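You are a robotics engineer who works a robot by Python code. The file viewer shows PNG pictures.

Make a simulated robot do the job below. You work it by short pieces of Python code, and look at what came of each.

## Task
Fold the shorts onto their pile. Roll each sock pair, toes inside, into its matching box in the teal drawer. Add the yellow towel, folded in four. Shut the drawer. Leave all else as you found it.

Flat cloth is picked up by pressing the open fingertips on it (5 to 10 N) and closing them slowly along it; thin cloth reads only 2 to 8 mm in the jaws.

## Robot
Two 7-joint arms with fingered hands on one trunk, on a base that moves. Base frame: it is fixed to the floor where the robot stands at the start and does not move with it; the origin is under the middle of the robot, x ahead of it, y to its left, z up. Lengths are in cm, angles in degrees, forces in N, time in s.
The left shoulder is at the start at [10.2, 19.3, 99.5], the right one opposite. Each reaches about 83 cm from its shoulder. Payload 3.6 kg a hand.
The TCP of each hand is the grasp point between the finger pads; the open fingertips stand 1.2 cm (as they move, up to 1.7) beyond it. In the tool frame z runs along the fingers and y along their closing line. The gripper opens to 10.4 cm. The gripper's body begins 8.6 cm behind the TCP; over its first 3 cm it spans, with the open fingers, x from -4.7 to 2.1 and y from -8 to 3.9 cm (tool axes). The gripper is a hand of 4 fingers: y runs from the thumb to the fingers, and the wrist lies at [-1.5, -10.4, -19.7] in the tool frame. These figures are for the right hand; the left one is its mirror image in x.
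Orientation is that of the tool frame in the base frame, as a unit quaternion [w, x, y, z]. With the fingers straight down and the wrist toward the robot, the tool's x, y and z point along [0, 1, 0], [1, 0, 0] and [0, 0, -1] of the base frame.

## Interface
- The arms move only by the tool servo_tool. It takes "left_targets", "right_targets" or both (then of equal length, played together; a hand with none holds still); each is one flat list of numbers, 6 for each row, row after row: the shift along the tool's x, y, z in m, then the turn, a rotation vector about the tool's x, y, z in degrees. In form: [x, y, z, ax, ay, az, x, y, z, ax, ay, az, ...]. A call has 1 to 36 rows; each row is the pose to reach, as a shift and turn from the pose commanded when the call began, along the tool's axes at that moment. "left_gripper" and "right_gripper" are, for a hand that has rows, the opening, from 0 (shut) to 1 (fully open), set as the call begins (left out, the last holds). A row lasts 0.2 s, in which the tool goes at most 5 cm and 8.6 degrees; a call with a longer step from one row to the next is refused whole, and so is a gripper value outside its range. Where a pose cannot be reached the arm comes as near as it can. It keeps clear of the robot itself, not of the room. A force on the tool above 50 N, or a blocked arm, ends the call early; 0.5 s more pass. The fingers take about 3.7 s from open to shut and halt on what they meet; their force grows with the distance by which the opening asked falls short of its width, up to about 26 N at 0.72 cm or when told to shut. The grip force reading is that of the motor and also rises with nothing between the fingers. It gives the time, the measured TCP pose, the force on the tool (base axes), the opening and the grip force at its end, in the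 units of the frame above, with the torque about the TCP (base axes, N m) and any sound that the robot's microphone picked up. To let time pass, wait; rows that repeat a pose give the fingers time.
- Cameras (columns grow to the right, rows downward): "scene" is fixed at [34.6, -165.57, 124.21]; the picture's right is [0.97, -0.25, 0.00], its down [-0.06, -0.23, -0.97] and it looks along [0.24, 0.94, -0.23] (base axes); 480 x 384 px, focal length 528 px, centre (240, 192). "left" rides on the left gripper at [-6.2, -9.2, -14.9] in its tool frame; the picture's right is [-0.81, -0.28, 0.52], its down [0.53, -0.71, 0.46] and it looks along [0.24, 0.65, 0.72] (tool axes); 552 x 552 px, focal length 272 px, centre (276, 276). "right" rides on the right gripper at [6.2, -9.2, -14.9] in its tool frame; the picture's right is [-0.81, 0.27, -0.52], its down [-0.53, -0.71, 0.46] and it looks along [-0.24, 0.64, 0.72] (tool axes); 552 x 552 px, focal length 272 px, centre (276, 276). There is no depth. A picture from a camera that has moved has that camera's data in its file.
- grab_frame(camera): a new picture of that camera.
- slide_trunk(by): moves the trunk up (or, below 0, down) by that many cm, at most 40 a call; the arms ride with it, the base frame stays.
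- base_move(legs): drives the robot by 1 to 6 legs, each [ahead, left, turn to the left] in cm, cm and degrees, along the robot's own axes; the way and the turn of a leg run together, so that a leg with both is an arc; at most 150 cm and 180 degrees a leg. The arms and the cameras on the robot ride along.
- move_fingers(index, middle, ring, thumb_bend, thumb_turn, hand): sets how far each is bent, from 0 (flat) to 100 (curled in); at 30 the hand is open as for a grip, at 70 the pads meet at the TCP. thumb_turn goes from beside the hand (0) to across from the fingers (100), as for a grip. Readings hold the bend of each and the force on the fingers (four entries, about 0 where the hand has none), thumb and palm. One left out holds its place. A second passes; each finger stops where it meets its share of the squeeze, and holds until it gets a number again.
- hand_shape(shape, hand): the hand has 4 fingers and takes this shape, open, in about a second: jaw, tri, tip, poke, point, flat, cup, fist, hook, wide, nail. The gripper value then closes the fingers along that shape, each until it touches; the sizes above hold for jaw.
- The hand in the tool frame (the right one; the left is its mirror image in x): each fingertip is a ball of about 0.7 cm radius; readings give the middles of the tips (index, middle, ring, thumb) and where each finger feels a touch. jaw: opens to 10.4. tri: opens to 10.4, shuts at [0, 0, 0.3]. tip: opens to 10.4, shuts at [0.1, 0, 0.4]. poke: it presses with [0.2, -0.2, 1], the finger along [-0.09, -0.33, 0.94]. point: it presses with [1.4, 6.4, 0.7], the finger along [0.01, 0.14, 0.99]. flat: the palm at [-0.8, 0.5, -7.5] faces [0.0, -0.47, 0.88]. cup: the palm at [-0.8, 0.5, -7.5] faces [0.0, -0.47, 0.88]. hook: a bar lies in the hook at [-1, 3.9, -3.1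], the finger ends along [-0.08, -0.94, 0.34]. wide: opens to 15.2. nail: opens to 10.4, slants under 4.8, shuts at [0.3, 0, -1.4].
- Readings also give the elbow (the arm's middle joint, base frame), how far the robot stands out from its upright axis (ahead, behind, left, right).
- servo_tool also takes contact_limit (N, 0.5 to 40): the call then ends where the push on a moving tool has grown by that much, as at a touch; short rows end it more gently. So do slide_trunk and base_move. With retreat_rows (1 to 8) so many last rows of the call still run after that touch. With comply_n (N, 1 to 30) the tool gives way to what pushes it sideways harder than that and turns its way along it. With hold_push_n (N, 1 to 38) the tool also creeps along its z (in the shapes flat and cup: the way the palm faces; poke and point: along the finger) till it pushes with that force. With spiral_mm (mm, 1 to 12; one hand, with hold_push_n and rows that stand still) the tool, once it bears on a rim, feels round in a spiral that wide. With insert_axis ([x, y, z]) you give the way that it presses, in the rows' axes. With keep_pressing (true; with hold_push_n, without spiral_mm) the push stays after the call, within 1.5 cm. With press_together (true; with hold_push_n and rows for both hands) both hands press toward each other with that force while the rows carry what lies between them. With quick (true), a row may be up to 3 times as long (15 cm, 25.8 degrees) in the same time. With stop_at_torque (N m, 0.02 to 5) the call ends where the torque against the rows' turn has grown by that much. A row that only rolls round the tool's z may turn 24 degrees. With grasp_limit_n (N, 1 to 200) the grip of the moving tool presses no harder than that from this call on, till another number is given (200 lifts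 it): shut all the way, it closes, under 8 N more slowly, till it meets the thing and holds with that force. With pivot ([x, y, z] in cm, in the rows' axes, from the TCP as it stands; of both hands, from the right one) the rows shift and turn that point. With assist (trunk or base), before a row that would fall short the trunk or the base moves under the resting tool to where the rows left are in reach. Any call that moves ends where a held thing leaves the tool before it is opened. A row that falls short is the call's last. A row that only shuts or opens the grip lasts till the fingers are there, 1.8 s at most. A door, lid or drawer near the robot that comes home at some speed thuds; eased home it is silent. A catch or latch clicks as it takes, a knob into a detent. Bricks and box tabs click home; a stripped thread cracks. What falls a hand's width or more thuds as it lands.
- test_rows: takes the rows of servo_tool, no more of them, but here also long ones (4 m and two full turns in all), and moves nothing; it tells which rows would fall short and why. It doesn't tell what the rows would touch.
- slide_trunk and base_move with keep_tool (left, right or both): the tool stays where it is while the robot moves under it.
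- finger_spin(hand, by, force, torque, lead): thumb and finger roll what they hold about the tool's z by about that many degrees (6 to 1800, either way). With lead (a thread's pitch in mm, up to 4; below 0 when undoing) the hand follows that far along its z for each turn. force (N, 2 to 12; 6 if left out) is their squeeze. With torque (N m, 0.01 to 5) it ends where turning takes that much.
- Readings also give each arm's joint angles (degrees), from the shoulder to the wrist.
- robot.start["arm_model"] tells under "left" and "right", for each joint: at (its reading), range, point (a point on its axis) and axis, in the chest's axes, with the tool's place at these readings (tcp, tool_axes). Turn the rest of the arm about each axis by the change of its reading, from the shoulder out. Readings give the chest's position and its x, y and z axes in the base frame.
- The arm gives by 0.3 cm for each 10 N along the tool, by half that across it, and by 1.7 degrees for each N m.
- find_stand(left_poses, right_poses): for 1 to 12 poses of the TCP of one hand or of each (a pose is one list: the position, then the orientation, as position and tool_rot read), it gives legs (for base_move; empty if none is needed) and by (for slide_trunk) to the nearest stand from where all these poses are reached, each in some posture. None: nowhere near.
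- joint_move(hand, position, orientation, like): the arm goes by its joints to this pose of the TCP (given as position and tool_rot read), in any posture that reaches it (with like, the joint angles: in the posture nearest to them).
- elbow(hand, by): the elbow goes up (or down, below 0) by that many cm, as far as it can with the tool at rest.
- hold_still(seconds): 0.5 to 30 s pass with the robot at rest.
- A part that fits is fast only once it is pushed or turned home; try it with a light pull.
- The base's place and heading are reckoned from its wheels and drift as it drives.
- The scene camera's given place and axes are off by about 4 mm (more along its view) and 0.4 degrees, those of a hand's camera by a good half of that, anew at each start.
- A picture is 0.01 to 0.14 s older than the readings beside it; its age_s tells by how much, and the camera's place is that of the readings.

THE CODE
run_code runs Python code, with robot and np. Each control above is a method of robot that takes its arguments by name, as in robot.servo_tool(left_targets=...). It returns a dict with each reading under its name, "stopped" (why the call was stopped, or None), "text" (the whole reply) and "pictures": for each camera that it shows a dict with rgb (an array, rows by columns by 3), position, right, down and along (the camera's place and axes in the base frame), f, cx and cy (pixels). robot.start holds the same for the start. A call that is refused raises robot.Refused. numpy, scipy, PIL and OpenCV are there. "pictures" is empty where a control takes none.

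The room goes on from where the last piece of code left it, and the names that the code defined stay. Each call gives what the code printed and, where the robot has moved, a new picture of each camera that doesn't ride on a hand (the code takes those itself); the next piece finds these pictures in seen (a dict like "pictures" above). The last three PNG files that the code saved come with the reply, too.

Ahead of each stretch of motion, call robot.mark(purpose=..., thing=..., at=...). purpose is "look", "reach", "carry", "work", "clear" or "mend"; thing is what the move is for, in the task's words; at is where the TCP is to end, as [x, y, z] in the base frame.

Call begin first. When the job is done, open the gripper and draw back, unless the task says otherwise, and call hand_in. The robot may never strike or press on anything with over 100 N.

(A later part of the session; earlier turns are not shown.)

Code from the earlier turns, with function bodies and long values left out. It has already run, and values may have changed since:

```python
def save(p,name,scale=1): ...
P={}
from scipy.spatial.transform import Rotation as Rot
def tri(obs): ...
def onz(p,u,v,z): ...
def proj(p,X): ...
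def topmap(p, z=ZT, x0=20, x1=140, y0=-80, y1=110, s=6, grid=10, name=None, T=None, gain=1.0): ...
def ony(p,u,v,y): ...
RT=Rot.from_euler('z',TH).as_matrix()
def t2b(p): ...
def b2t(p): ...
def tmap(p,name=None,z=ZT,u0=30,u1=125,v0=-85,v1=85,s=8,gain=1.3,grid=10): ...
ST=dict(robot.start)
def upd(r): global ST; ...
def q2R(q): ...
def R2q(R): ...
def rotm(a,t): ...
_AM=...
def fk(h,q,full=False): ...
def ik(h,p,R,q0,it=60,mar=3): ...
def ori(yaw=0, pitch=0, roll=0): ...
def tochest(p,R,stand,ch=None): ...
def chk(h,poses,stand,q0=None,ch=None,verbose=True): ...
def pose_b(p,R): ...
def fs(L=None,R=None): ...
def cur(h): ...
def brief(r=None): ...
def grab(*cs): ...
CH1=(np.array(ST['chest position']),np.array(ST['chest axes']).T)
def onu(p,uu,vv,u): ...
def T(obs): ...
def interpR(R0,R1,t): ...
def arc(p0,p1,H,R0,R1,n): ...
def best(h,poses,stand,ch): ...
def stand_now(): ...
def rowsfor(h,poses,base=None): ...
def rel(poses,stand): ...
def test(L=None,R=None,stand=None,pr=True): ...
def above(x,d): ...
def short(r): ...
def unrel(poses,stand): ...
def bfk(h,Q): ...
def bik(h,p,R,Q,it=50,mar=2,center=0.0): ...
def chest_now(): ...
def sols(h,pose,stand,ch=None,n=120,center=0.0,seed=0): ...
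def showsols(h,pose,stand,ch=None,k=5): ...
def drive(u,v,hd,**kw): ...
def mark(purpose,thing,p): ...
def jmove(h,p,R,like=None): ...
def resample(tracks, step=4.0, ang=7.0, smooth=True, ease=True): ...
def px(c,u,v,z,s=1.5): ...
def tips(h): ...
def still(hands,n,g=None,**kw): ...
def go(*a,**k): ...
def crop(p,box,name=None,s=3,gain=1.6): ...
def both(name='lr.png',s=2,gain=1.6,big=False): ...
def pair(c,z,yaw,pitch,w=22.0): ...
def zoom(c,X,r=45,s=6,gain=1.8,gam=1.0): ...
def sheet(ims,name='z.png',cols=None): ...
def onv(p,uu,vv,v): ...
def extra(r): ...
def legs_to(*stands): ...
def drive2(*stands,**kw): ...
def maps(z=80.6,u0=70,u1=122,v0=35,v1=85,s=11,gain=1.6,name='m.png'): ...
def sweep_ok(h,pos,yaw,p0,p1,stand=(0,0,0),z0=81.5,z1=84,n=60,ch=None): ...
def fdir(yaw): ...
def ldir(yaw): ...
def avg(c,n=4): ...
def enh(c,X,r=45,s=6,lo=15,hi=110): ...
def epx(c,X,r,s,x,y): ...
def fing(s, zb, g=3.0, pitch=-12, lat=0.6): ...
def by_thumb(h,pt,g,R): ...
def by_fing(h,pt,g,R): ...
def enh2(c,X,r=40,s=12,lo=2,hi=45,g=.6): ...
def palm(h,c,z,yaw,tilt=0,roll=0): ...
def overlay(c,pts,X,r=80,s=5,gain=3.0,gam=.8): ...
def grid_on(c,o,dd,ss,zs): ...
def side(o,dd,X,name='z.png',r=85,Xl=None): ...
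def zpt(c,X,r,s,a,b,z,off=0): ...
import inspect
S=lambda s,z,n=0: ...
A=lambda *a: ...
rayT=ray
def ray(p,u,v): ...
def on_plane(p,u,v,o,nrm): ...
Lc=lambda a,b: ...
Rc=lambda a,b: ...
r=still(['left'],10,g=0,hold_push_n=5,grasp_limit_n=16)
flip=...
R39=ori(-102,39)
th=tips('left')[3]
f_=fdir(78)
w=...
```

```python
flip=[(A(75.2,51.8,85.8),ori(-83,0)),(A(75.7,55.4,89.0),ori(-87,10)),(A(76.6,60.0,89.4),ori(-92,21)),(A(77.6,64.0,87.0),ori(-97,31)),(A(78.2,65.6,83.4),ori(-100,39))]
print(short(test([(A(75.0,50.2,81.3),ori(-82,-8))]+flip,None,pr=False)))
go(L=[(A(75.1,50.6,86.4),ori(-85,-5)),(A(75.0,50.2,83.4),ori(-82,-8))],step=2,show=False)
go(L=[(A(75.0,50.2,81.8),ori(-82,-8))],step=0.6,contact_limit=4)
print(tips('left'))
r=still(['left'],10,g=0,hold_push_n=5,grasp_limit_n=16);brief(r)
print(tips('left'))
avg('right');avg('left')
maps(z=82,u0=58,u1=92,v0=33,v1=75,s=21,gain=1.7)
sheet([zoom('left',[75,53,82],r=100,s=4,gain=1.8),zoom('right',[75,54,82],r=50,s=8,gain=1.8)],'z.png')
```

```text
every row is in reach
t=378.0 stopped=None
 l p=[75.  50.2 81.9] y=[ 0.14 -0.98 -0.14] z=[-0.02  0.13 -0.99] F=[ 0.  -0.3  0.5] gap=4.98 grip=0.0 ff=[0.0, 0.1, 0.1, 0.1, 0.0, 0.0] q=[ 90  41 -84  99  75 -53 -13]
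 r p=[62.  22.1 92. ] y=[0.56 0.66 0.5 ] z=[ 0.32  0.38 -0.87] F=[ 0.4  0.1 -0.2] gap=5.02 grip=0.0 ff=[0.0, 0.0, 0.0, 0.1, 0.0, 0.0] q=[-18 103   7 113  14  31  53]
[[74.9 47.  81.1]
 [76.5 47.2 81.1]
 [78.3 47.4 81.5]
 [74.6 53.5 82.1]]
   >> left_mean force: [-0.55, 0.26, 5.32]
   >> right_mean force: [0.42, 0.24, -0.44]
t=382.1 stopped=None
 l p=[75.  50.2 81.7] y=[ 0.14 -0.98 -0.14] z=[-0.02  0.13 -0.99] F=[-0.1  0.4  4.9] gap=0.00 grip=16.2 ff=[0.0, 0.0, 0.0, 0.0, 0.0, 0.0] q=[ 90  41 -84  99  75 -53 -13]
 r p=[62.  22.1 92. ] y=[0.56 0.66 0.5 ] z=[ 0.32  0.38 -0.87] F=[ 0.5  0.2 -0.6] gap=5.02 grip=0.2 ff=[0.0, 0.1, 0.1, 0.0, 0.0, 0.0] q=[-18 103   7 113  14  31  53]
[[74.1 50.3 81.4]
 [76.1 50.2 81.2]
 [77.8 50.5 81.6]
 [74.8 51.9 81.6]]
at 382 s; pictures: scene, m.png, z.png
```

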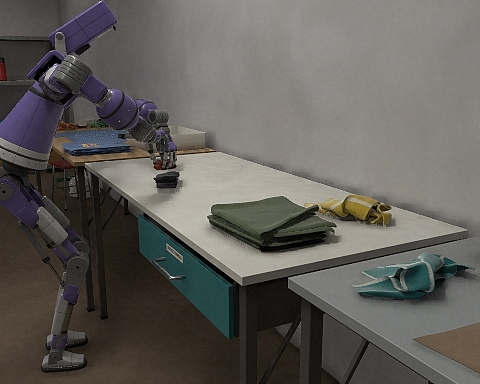

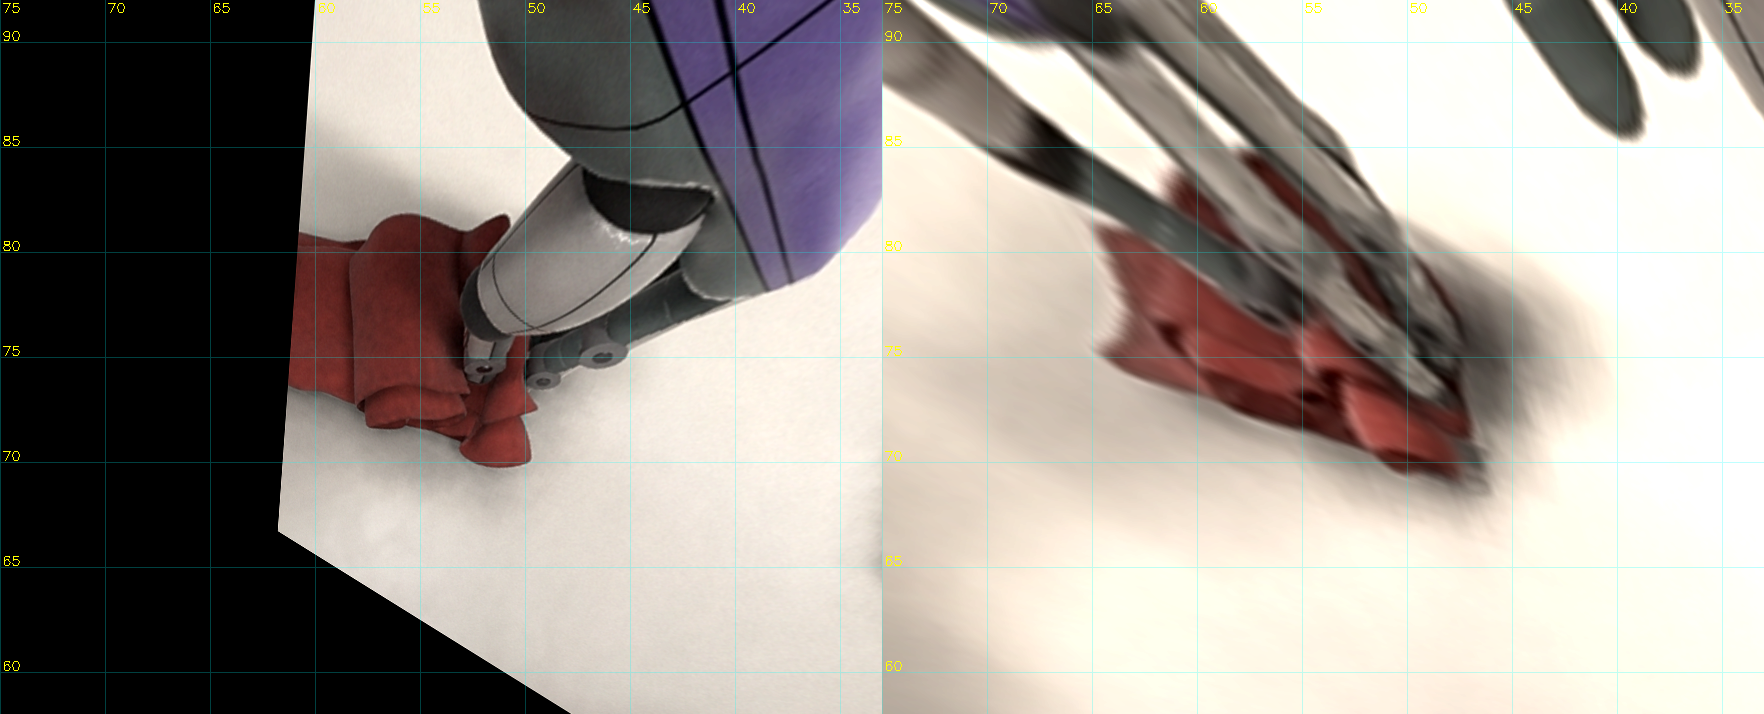

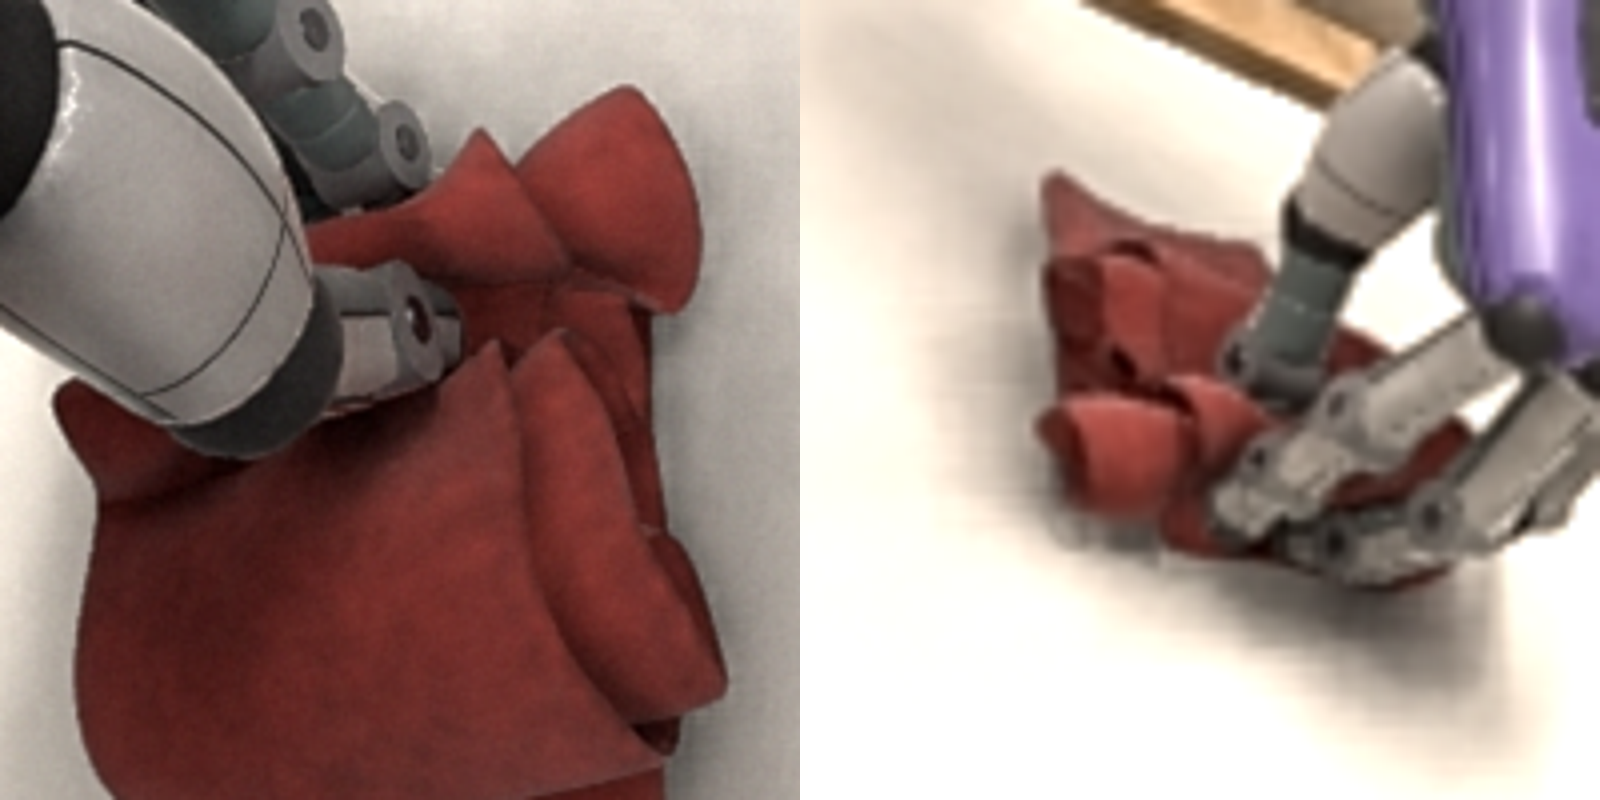

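```python
flip=[(A(75.2,51.8,85.5),ori(-83,0)),(A(75.7,55.2,88.5),ori(-87,10)),(A(76.6,59.6,88.8),ori(-92,21)),(A(77.6,63.4,86.4),ori(-97,31)),(A(78.2,65.0,83.0),ori(-100,39))]
mark('work','red sock pair',flip[-1][0])
go(L=flip,step=1.6,ang=5)
print(tips('left'))
avg('right');avg('left')
maps(z=81.0,u0=60,u1=94,v0=40,v1=82,s=21,gain=1.7)
sheet([zoom('left',[77,63,82],r=100,s=4,gain=1.8),zoom('right',[77,62,82],r=40,s=10,gain=1.8)],'z.png')
```

```text
t=385.9 stopped=None
 l p=[78.2 65.1 82.9] y=[-0.14 -0.76  0.63] z=[-0.11 -0.62 -0.78] F=[-0.8 -1.1  3.7] gap=0.00 grip=16.3 ff=[0.1, 0.0, 0.1, 0.1, 0.1, 0.1] q=[  66   50  -55   58  146  -80 -110]
 r p=[62.  22.1 92. ] y=[0.56 0.66 0.5 ] z=[ 0.32  0.38 -0.87] F=[ 0.5  0.2 -0.3] gap=5.02 grip=0.0 ff=[0.0, 0.0, 0.0, 0.1, 0.0, 0.1] q=[-18 103   7 113  14  31  53]
[[77.3 65.  82.7]
 [79.2 64.5 82.6]
 [80.9 64.6 82.9]
 [78.3 66.2 81.6]]
at 386 s; pictures: scene, m.png, z.png
```

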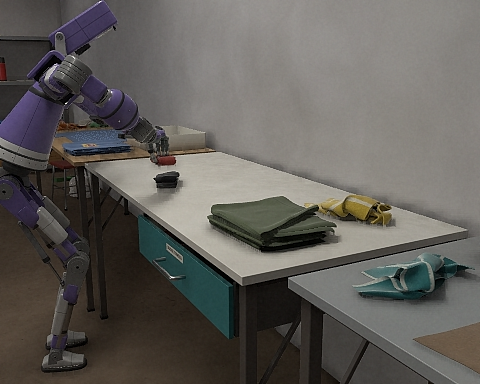

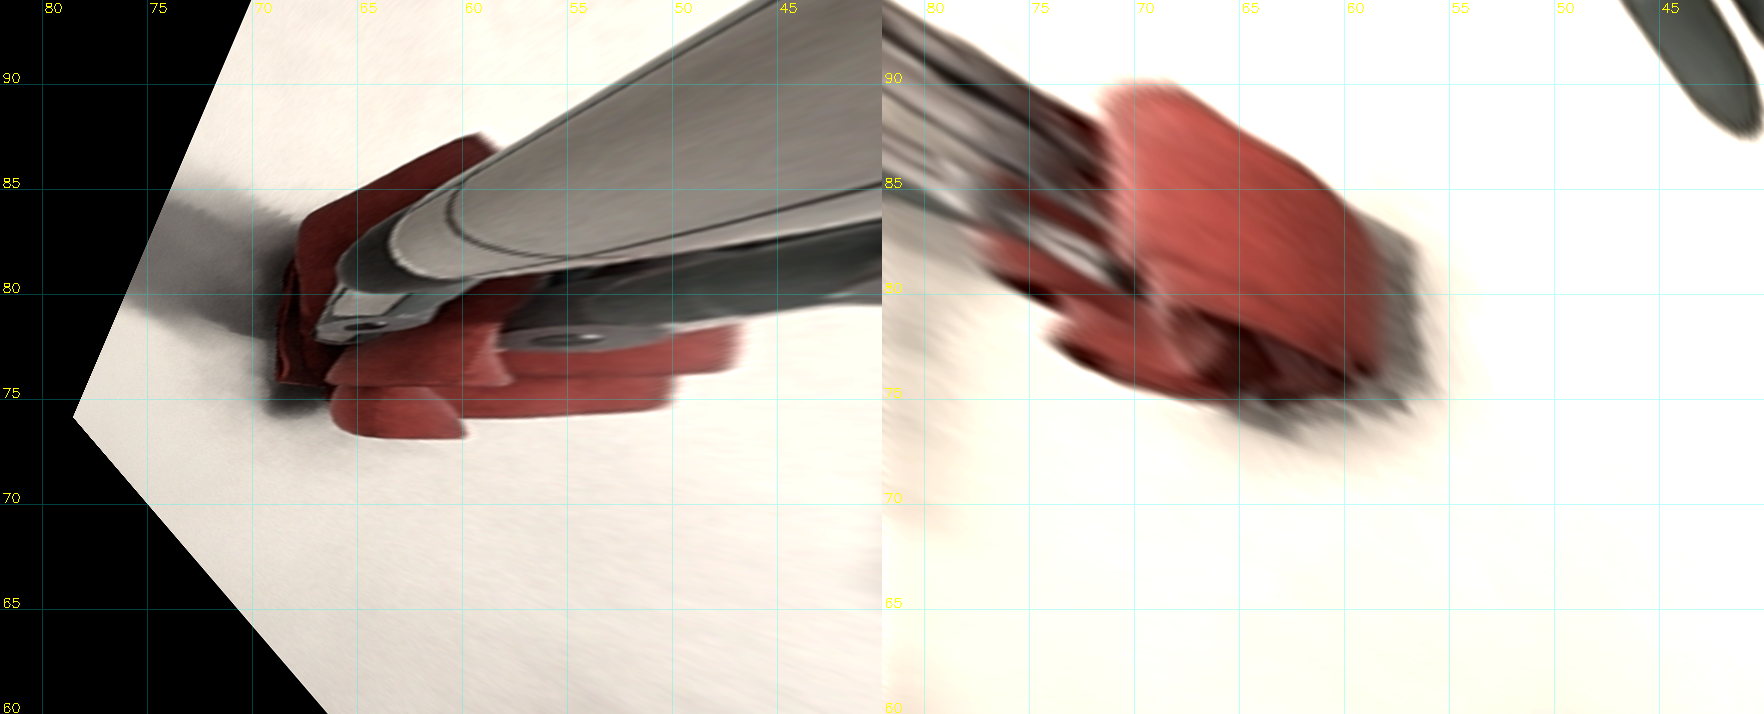

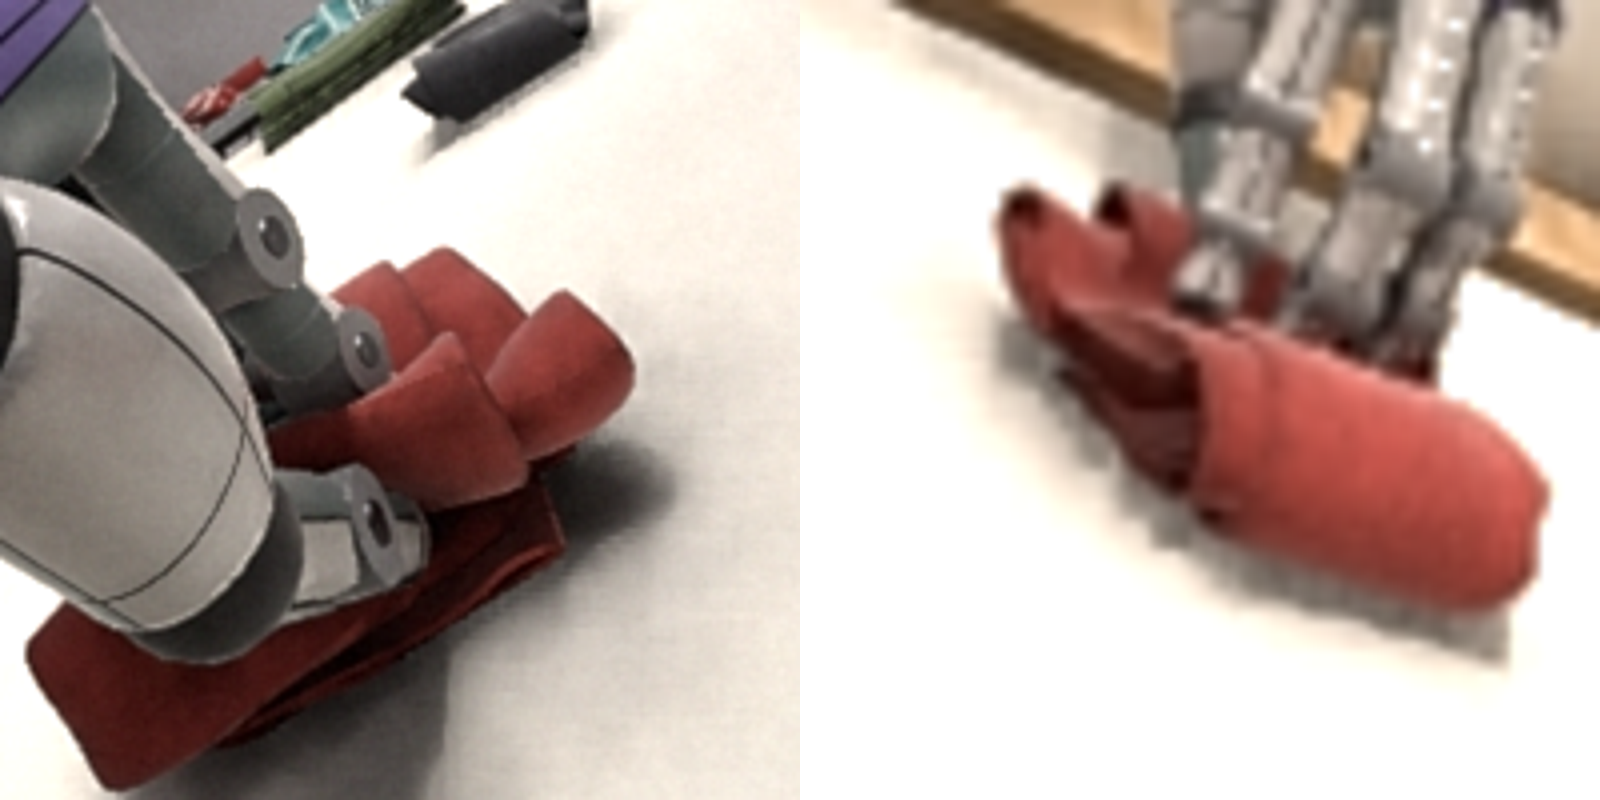

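```python
R39=ori(-100,39);th=tips('left')[3];f_=fdir(80)
w=[by_thumb('left',th+f_*0.2+[0,0,.4],1.5,R39),by_thumb('left',th+f_*1.2+[0,0,.7],2.8,R39),by_thumb('left',th+f_*2.8+[0,0,1.3],4.0,ori(-100,35))]
mark('clear','red sock pair',A(72,62,96))
go(L=w,gl=0.48,step=0.7,show=False)
go(L=[(A(77.5,67.5,89),ori(-90,26)),(A(74,64,95),ori(-60,18))],step=3)
avg('right');avg('left')
maps(z=82,u0=60,u1=94,v0=40,v1=82,s=21,gain=1.7)
sheet([zoom('left',[77,63,82],r=100,s=4,gain=1.8),zoom('right',[77,62,82],r=40,s=10,gain=1.8)],'z.png')
print({k:v for k,v in ST.items() if 'out' in k or 'chest' in k or 'trunk' in k})
```

```text
t=389.5 stopped=None
 l p=[74. 64. 95.] y=[ 0.47 -0.83  0.31] z=[ 0.15 -0.27 -0.95] F=[-0.2 -0.7 -0.2] gap=5.02 grip=0.1 ff=[0.0, 0.0, 0.1, 0.0, 0.1, 0.0] q=[ 71  85 -60 127  88 -25 -13]
 r p=[62.  22.1 92. ] y=[0.56 0.66 0.5 ] z=[ 0.32  0.38 -0.87] F=[ 0.2  0.1 -0.5] gap=5.02 grip=0.0 ff=[0.0, 0.0, 0.0, 0.1, 0.0, 0.0] q=[-18 103   7 113  14  31  53]
{'trunk travel left (down, up)': [-42.3, 11.3], 'stands out': [50.0, 26.0, 57.0, 57.0], 'chest position': [18.27, 58.53, 119.91], 'chest axes': [[0.8967, 0.009, -0.4425], [-0.01, 1.0, 0.0], [0.4425, 0.0044, 0.8968]], "left joints allow a turn about the tool's z of": [0.0, 0.0], "right joints allow a turn about the tool's z of": [30.0, -250.0], 'left hand out of reach, approached as far as the arm can': 'row 2 (row 2: the arm is stretched; short by 0.0 cm and 0.0 degrees)'}
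at 390 s; pictures: scene, m.png, z.png
```

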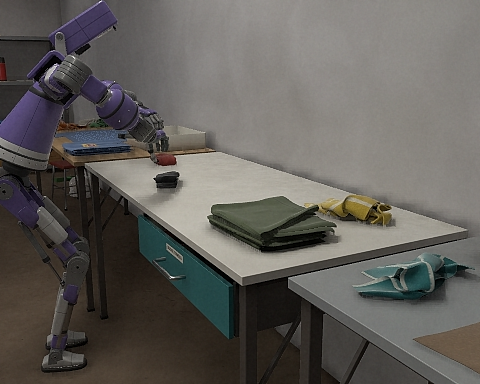

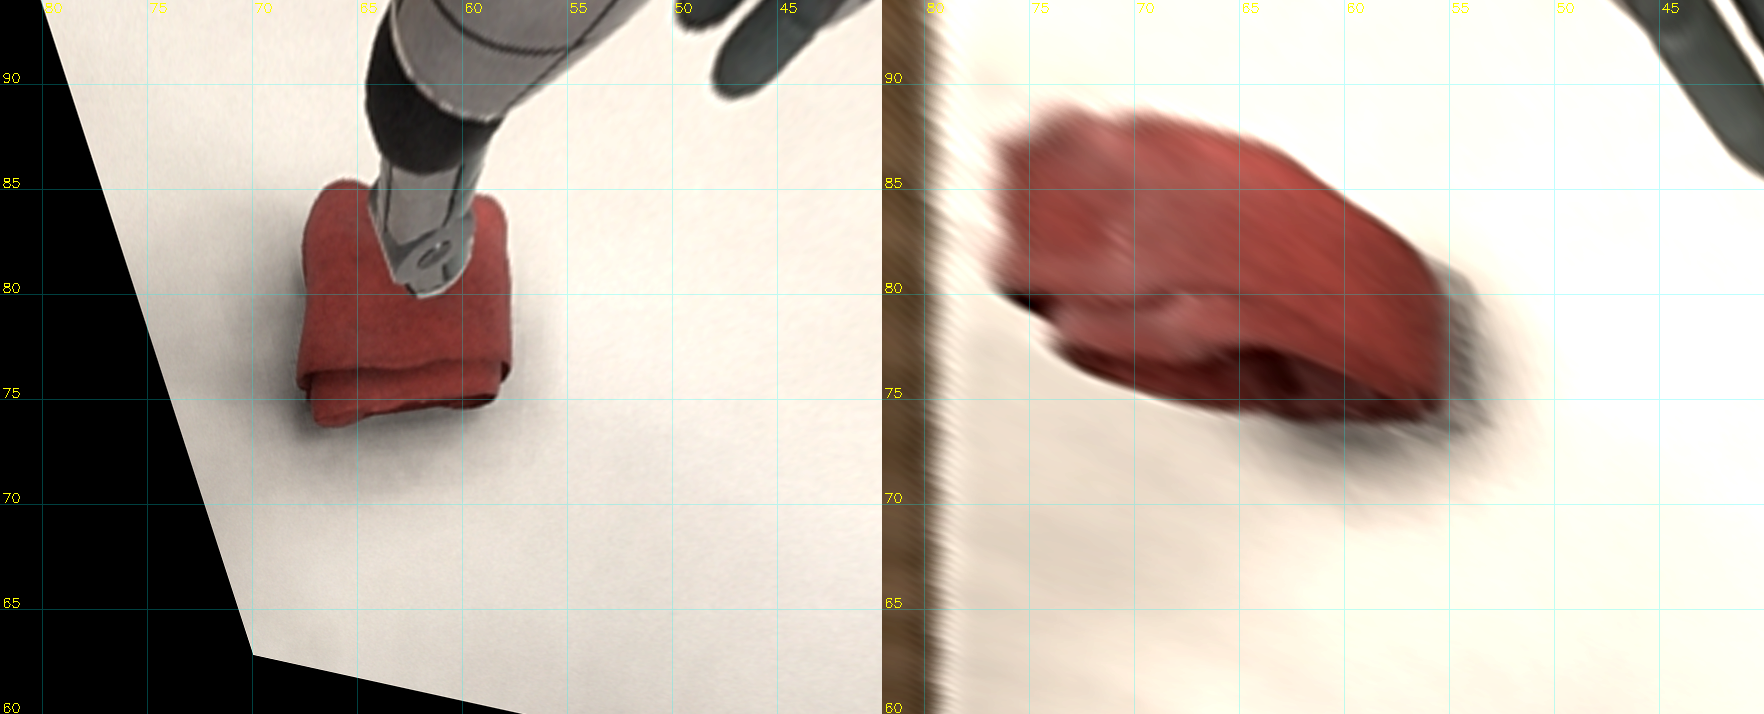

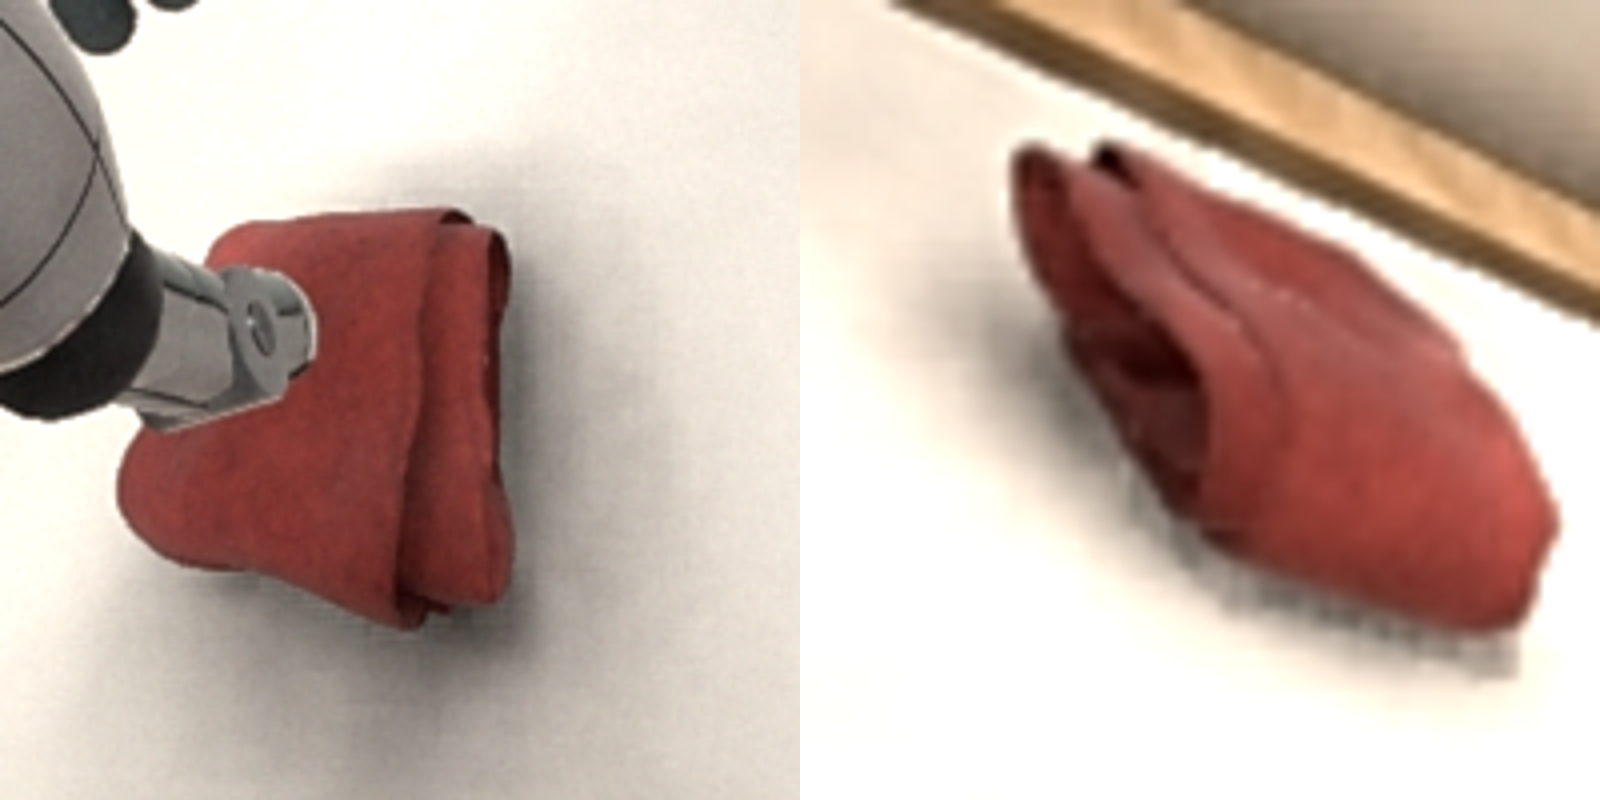

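```python
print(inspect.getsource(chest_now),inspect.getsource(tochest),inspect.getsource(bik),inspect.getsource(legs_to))
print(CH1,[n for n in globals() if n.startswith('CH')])
print(robot.start['chest position'],robot.start['chest axes'],robot.start.get('trunk travel left (down, up)'))
poses=[list(map(float,t2b(p)))+R2q(RT@R) for p,R in [(A(43,-28,67),ori(0,55)),(A(25,-28,67),ori(0,55)),(A(8,-28,67),ori(0,55))]]
r=robot.find_stand(right_poses=poses);print(r['text'])
```

```text
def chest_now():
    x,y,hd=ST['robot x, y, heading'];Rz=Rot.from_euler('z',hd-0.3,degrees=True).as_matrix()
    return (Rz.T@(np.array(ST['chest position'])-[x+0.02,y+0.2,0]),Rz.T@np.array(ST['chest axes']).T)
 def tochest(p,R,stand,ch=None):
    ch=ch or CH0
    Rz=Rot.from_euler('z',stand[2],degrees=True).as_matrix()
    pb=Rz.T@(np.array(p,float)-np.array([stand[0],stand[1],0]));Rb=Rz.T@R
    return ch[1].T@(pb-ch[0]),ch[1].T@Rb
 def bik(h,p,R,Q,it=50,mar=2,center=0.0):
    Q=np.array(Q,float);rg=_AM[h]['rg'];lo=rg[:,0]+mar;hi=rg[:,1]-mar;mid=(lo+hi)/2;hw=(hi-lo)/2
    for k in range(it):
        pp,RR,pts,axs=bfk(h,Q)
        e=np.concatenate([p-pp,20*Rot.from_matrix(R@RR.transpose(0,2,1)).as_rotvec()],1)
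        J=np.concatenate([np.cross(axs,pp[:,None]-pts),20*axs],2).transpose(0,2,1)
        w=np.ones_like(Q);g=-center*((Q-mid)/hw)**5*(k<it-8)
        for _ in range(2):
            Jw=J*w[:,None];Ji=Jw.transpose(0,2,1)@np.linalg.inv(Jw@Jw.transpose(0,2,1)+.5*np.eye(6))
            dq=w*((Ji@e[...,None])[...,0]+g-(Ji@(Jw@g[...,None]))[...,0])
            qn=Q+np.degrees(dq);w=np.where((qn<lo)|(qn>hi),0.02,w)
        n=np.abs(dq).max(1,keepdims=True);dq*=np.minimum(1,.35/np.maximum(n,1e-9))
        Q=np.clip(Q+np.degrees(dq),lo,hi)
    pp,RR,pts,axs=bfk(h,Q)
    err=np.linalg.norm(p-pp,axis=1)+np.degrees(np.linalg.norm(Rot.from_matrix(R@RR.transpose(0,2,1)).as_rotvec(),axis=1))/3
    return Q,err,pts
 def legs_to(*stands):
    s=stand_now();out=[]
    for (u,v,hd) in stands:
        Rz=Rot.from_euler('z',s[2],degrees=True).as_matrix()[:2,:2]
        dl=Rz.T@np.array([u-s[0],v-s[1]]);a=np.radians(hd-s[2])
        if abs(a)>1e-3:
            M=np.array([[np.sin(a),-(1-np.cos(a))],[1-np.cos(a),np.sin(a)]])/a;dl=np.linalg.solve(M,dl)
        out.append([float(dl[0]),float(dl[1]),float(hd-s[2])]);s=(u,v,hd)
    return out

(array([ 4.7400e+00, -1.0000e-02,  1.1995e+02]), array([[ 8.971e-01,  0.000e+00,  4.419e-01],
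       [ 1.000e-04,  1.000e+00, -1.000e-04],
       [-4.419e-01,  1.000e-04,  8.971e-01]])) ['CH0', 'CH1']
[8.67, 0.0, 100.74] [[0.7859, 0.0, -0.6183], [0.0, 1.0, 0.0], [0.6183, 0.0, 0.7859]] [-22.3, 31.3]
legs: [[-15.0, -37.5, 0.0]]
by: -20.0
at 390 s; pictures: scene
```

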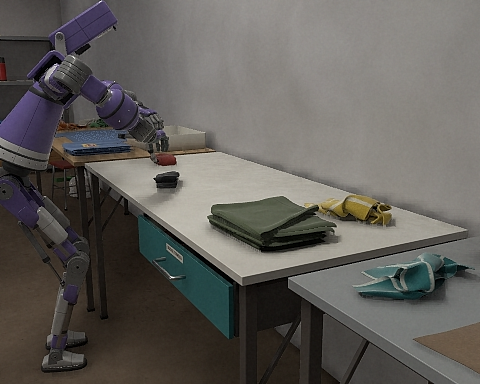

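```python
def CHz(z):
    t=(z-100.74)/(119.95-100.74);a=np.radians(38.2+(26.2-38.2)*t)
    return (np.array([8.67+(4.74-8.67)*t,0,z]),np.array([[np.cos(a),0,np.sin(a)],[0,1,0],[-np.sin(a),0,np.cos(a)]]))
def chain(h,poses,stand,ch,n=80,k=5,normal=True):
    Q,mg,W,e=sols(h,poses[0],stand,ch,n=n)
    if not len(Q): return 'none at 0 (%.1f)'%e
    if normal:
        s=(Q[:,1]<95)
        if s.any(): Q=Q[s];mg=mg[s]
    rg=_AM[h]['rg'];m=mg.copy();Q0=Q.copy();alive=np.ones(len(Q),bool)
    for i in range(1,len(poses)):
        (p0,R0),(p1,R1)=poses[i-1],poses[i];rv=Rot.from_matrix(R1@R0.T).as_rotvec()
        for t in np.linspace(0,1,k+1)[1:]:
            pc,Rc=tochest(p0+(p1-p0)*t,Rot.from_rotvec(rv*t).as_matrix()@R0,stand,ch)
            Qn,e,pts=bik(h,pc,Rc,Q,it=12,center=0.05)
            alive&=(e<.4)&(np.abs(Qn-Q).max(1)<45);Q=Qn;m=np.minimum(m,np.minimum(Q-rg[:,0],rg[:,1]-Q).min(1))
            if not alive.any(): return 'fails at %d t=%.1f'%(i,t)
    j=np.argmax(np.where(alive,m,-99));return '%d %s %s'%(round(m[j]),Q0[j].round().astype(int),Q[j].round().astype(int))
for z in (101,110):
  for st in [(20,24,-30),(18,22,-45),(15,22,-60),(10,22,-75),(12,22,-40)]:
    for pt in (45,65):
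        print(z,st,pt,chain('right',[(A(43,-28,67),ori(0,pt)),(A(25,-28,67),ori(0,pt)),(A(6,-28,67),ori(0,pt))],st,CHz(z)))
```

```text
101 (20, 24, -30) 45 24 [ -5  64  10 105  13  27  41] [-38  46  37  65  -1  91  47]
101 (20, 24, -30) 65 fails at 2 t=1.0
101 (18, 22, -45) 45 37 [ 36  52 -20 104 -45  21  89] [-20  45  41  84 -25  78  65]
101 (18, 22, -45) 65 19 [ 34  41 -17  90 -12  41  50] [-11  54  16  66   2  96  47]
101 (15, 22, -60) 45 42 [ 70  39 -56  92 -46  18  92] [-2 71  6 91 -8 61 55]
101 (15, 22, -60) 65 33 [ 57  26 -37  78 -25  41  59] [17 59 -8 75 -4 82 52]
101 (10, 22, -75) 45 37 [ 96  14 -89  69   1  18  58] [ 85  67 -84  92   0  49  53]
101 (10, 22, -75) 65 31 [ 90   8 -91  51  28  46  30] [ 82  59 -90  76  20  72  36]
101 (12, 22, -40) 45 36 [ 42  53 -26 102 -38  15  85] [-24  43  41  92 -22  70  64]
101 (12, 22, -40) 65 27 [ 39  42 -23  88  -2  37  41] [-19  55  14  75  11  88  39]
110 (20, 24, -30) 45 17 [ 12  54 -11  85   1  35  43] [-18  52   7  40   3  98  38]
110 (20, 24, -30) 65 fails at 2 t=0.8
110 (18, 22, -45) 45 35 [ 44  49 -43  83  -5  28  48] [ -8  69 -17  63  15  80  31]
110 (18, 22, -45) 65 3 [ 36  17   4  61 -47  66  59] [ 20  46  -6  26 -10 112  44]
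110 (15, 22, -60) 45 47 [ 67  31 -65  68 -13  28  55] [ 35  68 -49  70   3  68  41]
110 (15, 22, -60) 65 18 [ 61  17 -49  42 -10  60  41] [ 40  49 -40  40   0  97  42]
110 (10, 22, -75) 45 22 [ 84  -1 -89  32   3  40  50] [ 74  53 -84  68   1  59  46]
110 (10, 22, -75) 65 none at 0 (3.3)
110 (12, 22, -40) 45 44 [ 42  42 -33  80 -21  25  58] [-17  56   8  72  -3  71  41]
110 (12, 22, -40) 65 16 [ 42  30 -25  59 -10  54  40] [ 8 48 -8 44  2 99 39]
at 390 s; pictures: none, as the robot has not moved
```

```python
mark('reach','teal drawer',A(43,-28,67))
drive(16,22,-55)
r=upd(robot.slide_trunk(by=-11,keep_tool='left'));extra(r);brief(r)
avg('right');avg('left')
both(big=True,gain=1.6)
print(b2t(ST['left_elbow']),b2t(ST['right_elbow']),ST['chest position'])
```

```text
stand [ 15.7  21.5 -55.7] None
t=395.7 stopped=None
 l p=[57.3 -3.  95.1] y=[-0.21 -0.93  0.31] z=[-0.07 -0.3  -0.95] F=[-0.3 -0.5 -0.4] gap=5.02 grip=0.0 ff=[0.0, 0.0, 0.0, 0.0, 0.0, 0.1] q=[ 79  91 -41 133 100 -38  -8]
 r p=[ 19.9 -25.6  81.1] y=[0.86 0.11 0.5 ] z=[ 0.49  0.07 -0.87] F=[ 0.5 -0.1 -0.2] gap=5.02 grip=0.1 ff=[0.0, 0.1, 0.0, 0.0, 0.1, 0.1] q=[  1 101  -5 116  11  30  53]
[ 63.35823358  41.13677477 109.        ] [-17.8695711  -18.05016423 111.2       ] [15.14, 20.07, 109.3]
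at 396 s; pictures: scene, lr.png
```

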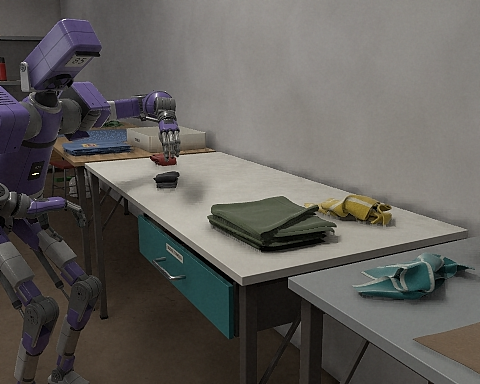

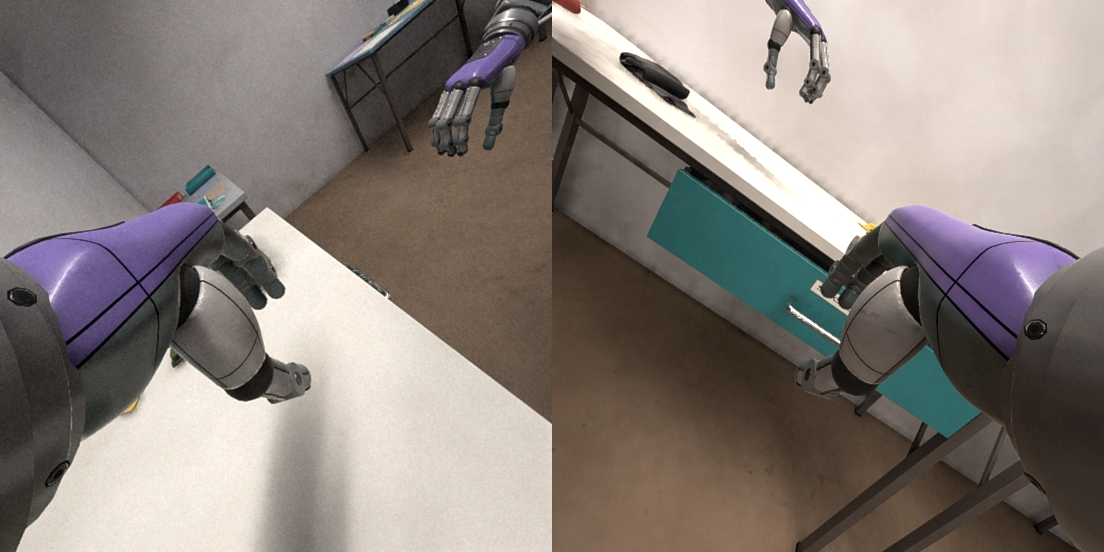

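```python
PR0=P['right'];PL0=P['left']
go(R=[(A(28,-28,76),ori(3,36)),(A(36.5,-30,71.5),ori(0,40))],gr=0.33,step=3.5)
avg('right');avg('scene')
a=crop(PR0,(200,260,340,400),s=6,gain=2.0);b=crop(P['right'],(130,250,340,460),s=4,gain=2.0)
sheet([a,b],'z.png');print(tips('right'))
crop(P['scene'],(130,235,210,300),name='s.png',s=10,gain=1.8)
```

```text
t=397.5 stopped=None
 l p=[57.2 -3.1 95.1] y=[-0.21 -0.93  0.31] z=[-0.07 -0.3  -0.95] F=[-0.4 -0.  -0.3] gap=5.02 grip=0.0 ff=[0.0, 0.0, 0.0, 0.1, 0.0, 0.0] q=[ 78  91 -40 133 100 -38  -8]
 r p=[ 36.5 -29.9  71.4] y=[0.77 0.   0.64] z=[ 0.64  0.   -0.77] F=[ 0.4 -0.1 -0.2] gap=3.53 grip=0.0 ff=[0.0, 0.0, 0.0, 0.0, 0.0, 0.0] q=[-62 135  38  90  75  42   5]
[[ 38.7 -29.2  72.6]
 [ 38.6 -31.   72.6]
 [ 38.4 -32.6  73. ]
 [ 34.8 -29.8  69.6]]
at 397 s; pictures: scene, z.png, s.png
```

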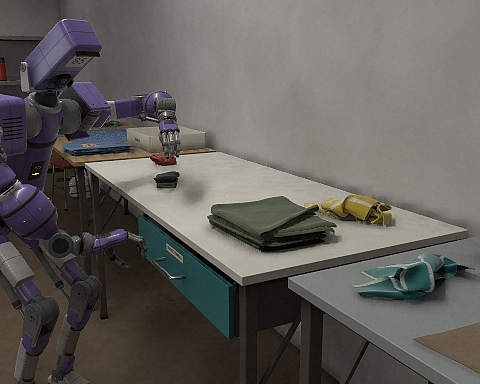

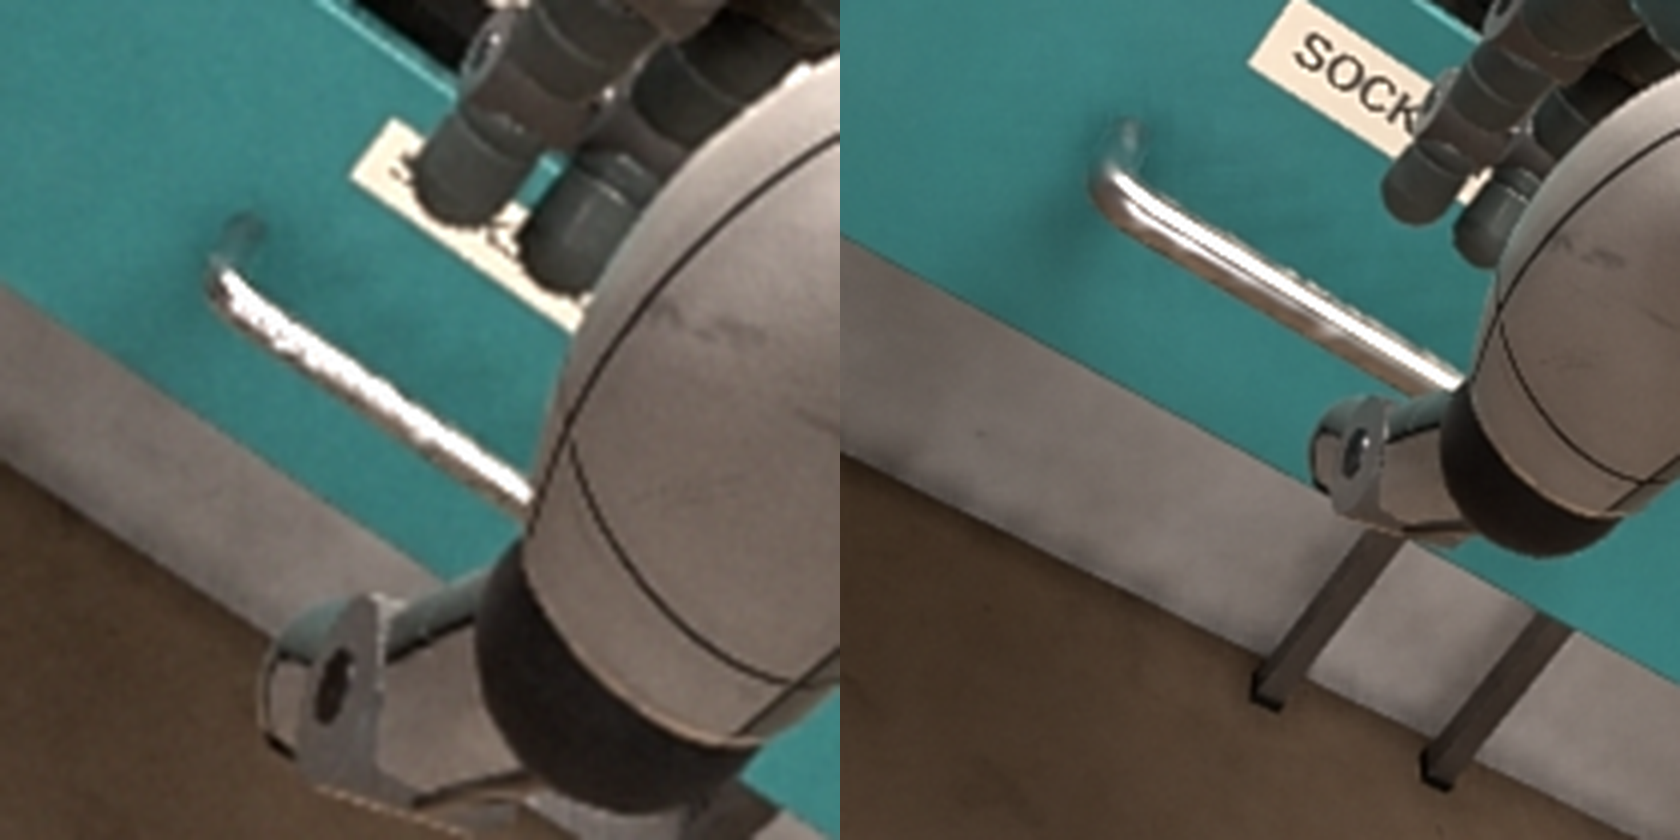

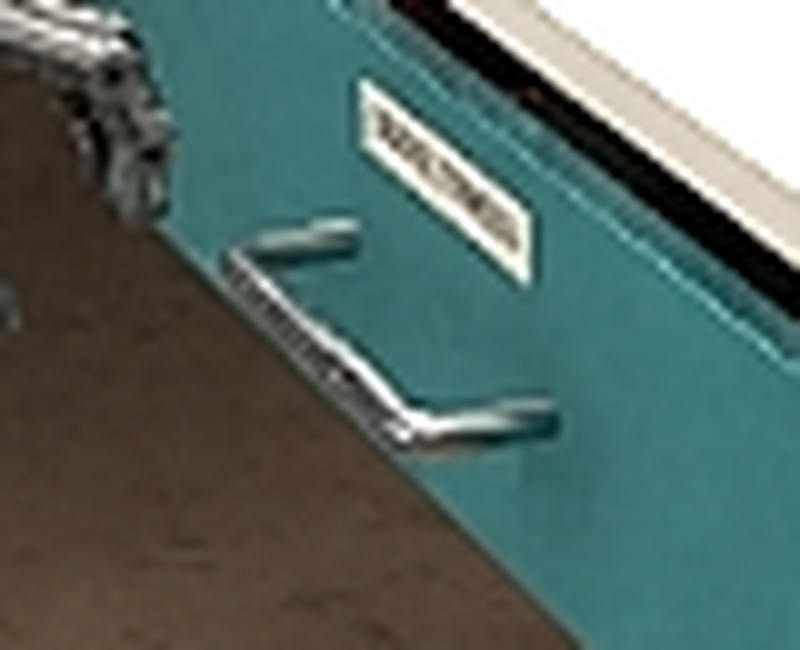

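```python
a0=lambda x,y:(PR0,200+x/6,260+y/6);a1=lambda x,y:(P['right'],130+(x-840)/4,250+y/4);s_=lambda x,y:(P['scene'],130+x/10,235+y/10)
print('bend',T([a0(222,282),a1(1112,190)]),T([a0(222,282),a1(1112,190),s_(235,265)]))
print('root',T([a0(245,228),a1(1130,135)]),T([a0(245,228),a1(1130,135),s_(350,235)]))
print('label',T([a0(350,180),a1(1249,63)]),T([a0(350,180),a1(1249,63),s_(360,145)]))
def line_fit(obs):
    # bar along v: solve u,z from planes through each ray and the v direction
    Am=[];b=[]
    for p,u,v in obs:
        o,dd=rayT(p,u,v);nrm=np.array([dd[2],-dd[0]]);nrm/=np.linalg.norm(nrm);Am.append(nrm);b.append(nrm@o[[0,2]])
    x=np.linalg.lstsq(np.array(Am),np.array(b),rcond=None)[0];return x.round(2),(np.array(Am)@x-b).round(2)
print(line_fit([a0(400,415),a0(520,503),a1(1300,303),a1(1440,382)]))
print(line_fit([a0(400,415),a0(520,503),a1(1300,303),a1(1440,382),s_(320,350)]))
for pt in (40,30):
  print(pt,short(test(None,[(A(42.5,-31,67),ori(0,pt))]+[(A(u,-31,67),ori(0,pt)) for u in (36,30,24,18,12,6,2)],pr=False)))
```

```text
bend (array([ 45.4, -25.1,  67.1]), [0.1, 0.1]) (array([ 42.6, -25. ,  67.9]), [0.66, 0.29, 0.92])
root (array([ 47.8, -24.8,  67.8]), [0.08, 0.08]) (array([ 46.2, -24.8,  68. ]), [0.49, 0.28, 0.75])
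label (array([ 47.1, -26.3,  71.2]), [0.03, 0.03]) (array([ 46.1, -26.3,  71.2]), [0.41, 0.21, 0.61])
(array([42.95, 68.05]), array([ 0.08, -0.07, -0.02,  0.02]))
(array([40.68, 69.07]), array([ 0.26,  0.12, -0.16, -0.12, -0.1 ]))
40 right hand would fall short: row 1, 8 (row 1: joint 1, 2 at its end (1 is at the shoulder); short by 1.8 cm and 0.0 degrees; another posture of the arm reaches the last pose; with assist the robot looks for a place from which the rows are in reach)
30 every row is in reach
at 397 s; pictures: scene
```

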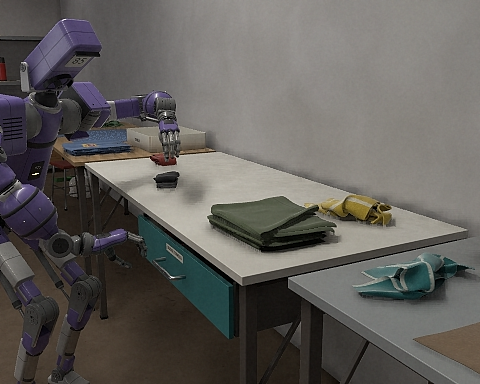

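```python
from PIL import ImageDraw
p=avg('scene',8)
box=(105,225,205,300);s=12
im=crop(p,box,s=s,gain=2.0);D=ImageDraw.Draw(im)
for X in list(tips('right'))+[A(42.5,-25,68),A(42.5,-40,68),A(46,-25,68),A(46,-40,68)]:
    uv,_=proj(p,t2b(X));x,y=(uv[0]-box[0])*s,(uv[1]-box[1])*s;D.ellipse([x-5,y-5,x+5,y+5],outline=(255,0,0),width=2)
im.save('s.png')
for x,y in [(1300,303),(1440,382)]:
    o,dd=rayT(*a1(x,y));print(o.round(1),[(u,(o+dd*(u-o[0])/dd[0]).round(1)) for u in (41,42,43,44)])
```

```text
[ 19.9 -23.9  76.9] [(41, array([ 41. , -29.5,  68.8])), (42, array([ 42. , -29.7,  68.4])), (43, array([ 43., -30.,  68.])), (44, array([ 44. , -30.3,  67.6]))]
[ 19.9 -23.9  76.9] [(41, array([ 41. , -33.1,  68.8])), (42, array([ 42. , -33.5,  68.4])), (43, array([ 43. , -33.9,  68.1])), (44, array([ 44. , -34.4,  67.7]))]
at 397 s; pictures: s.png
```

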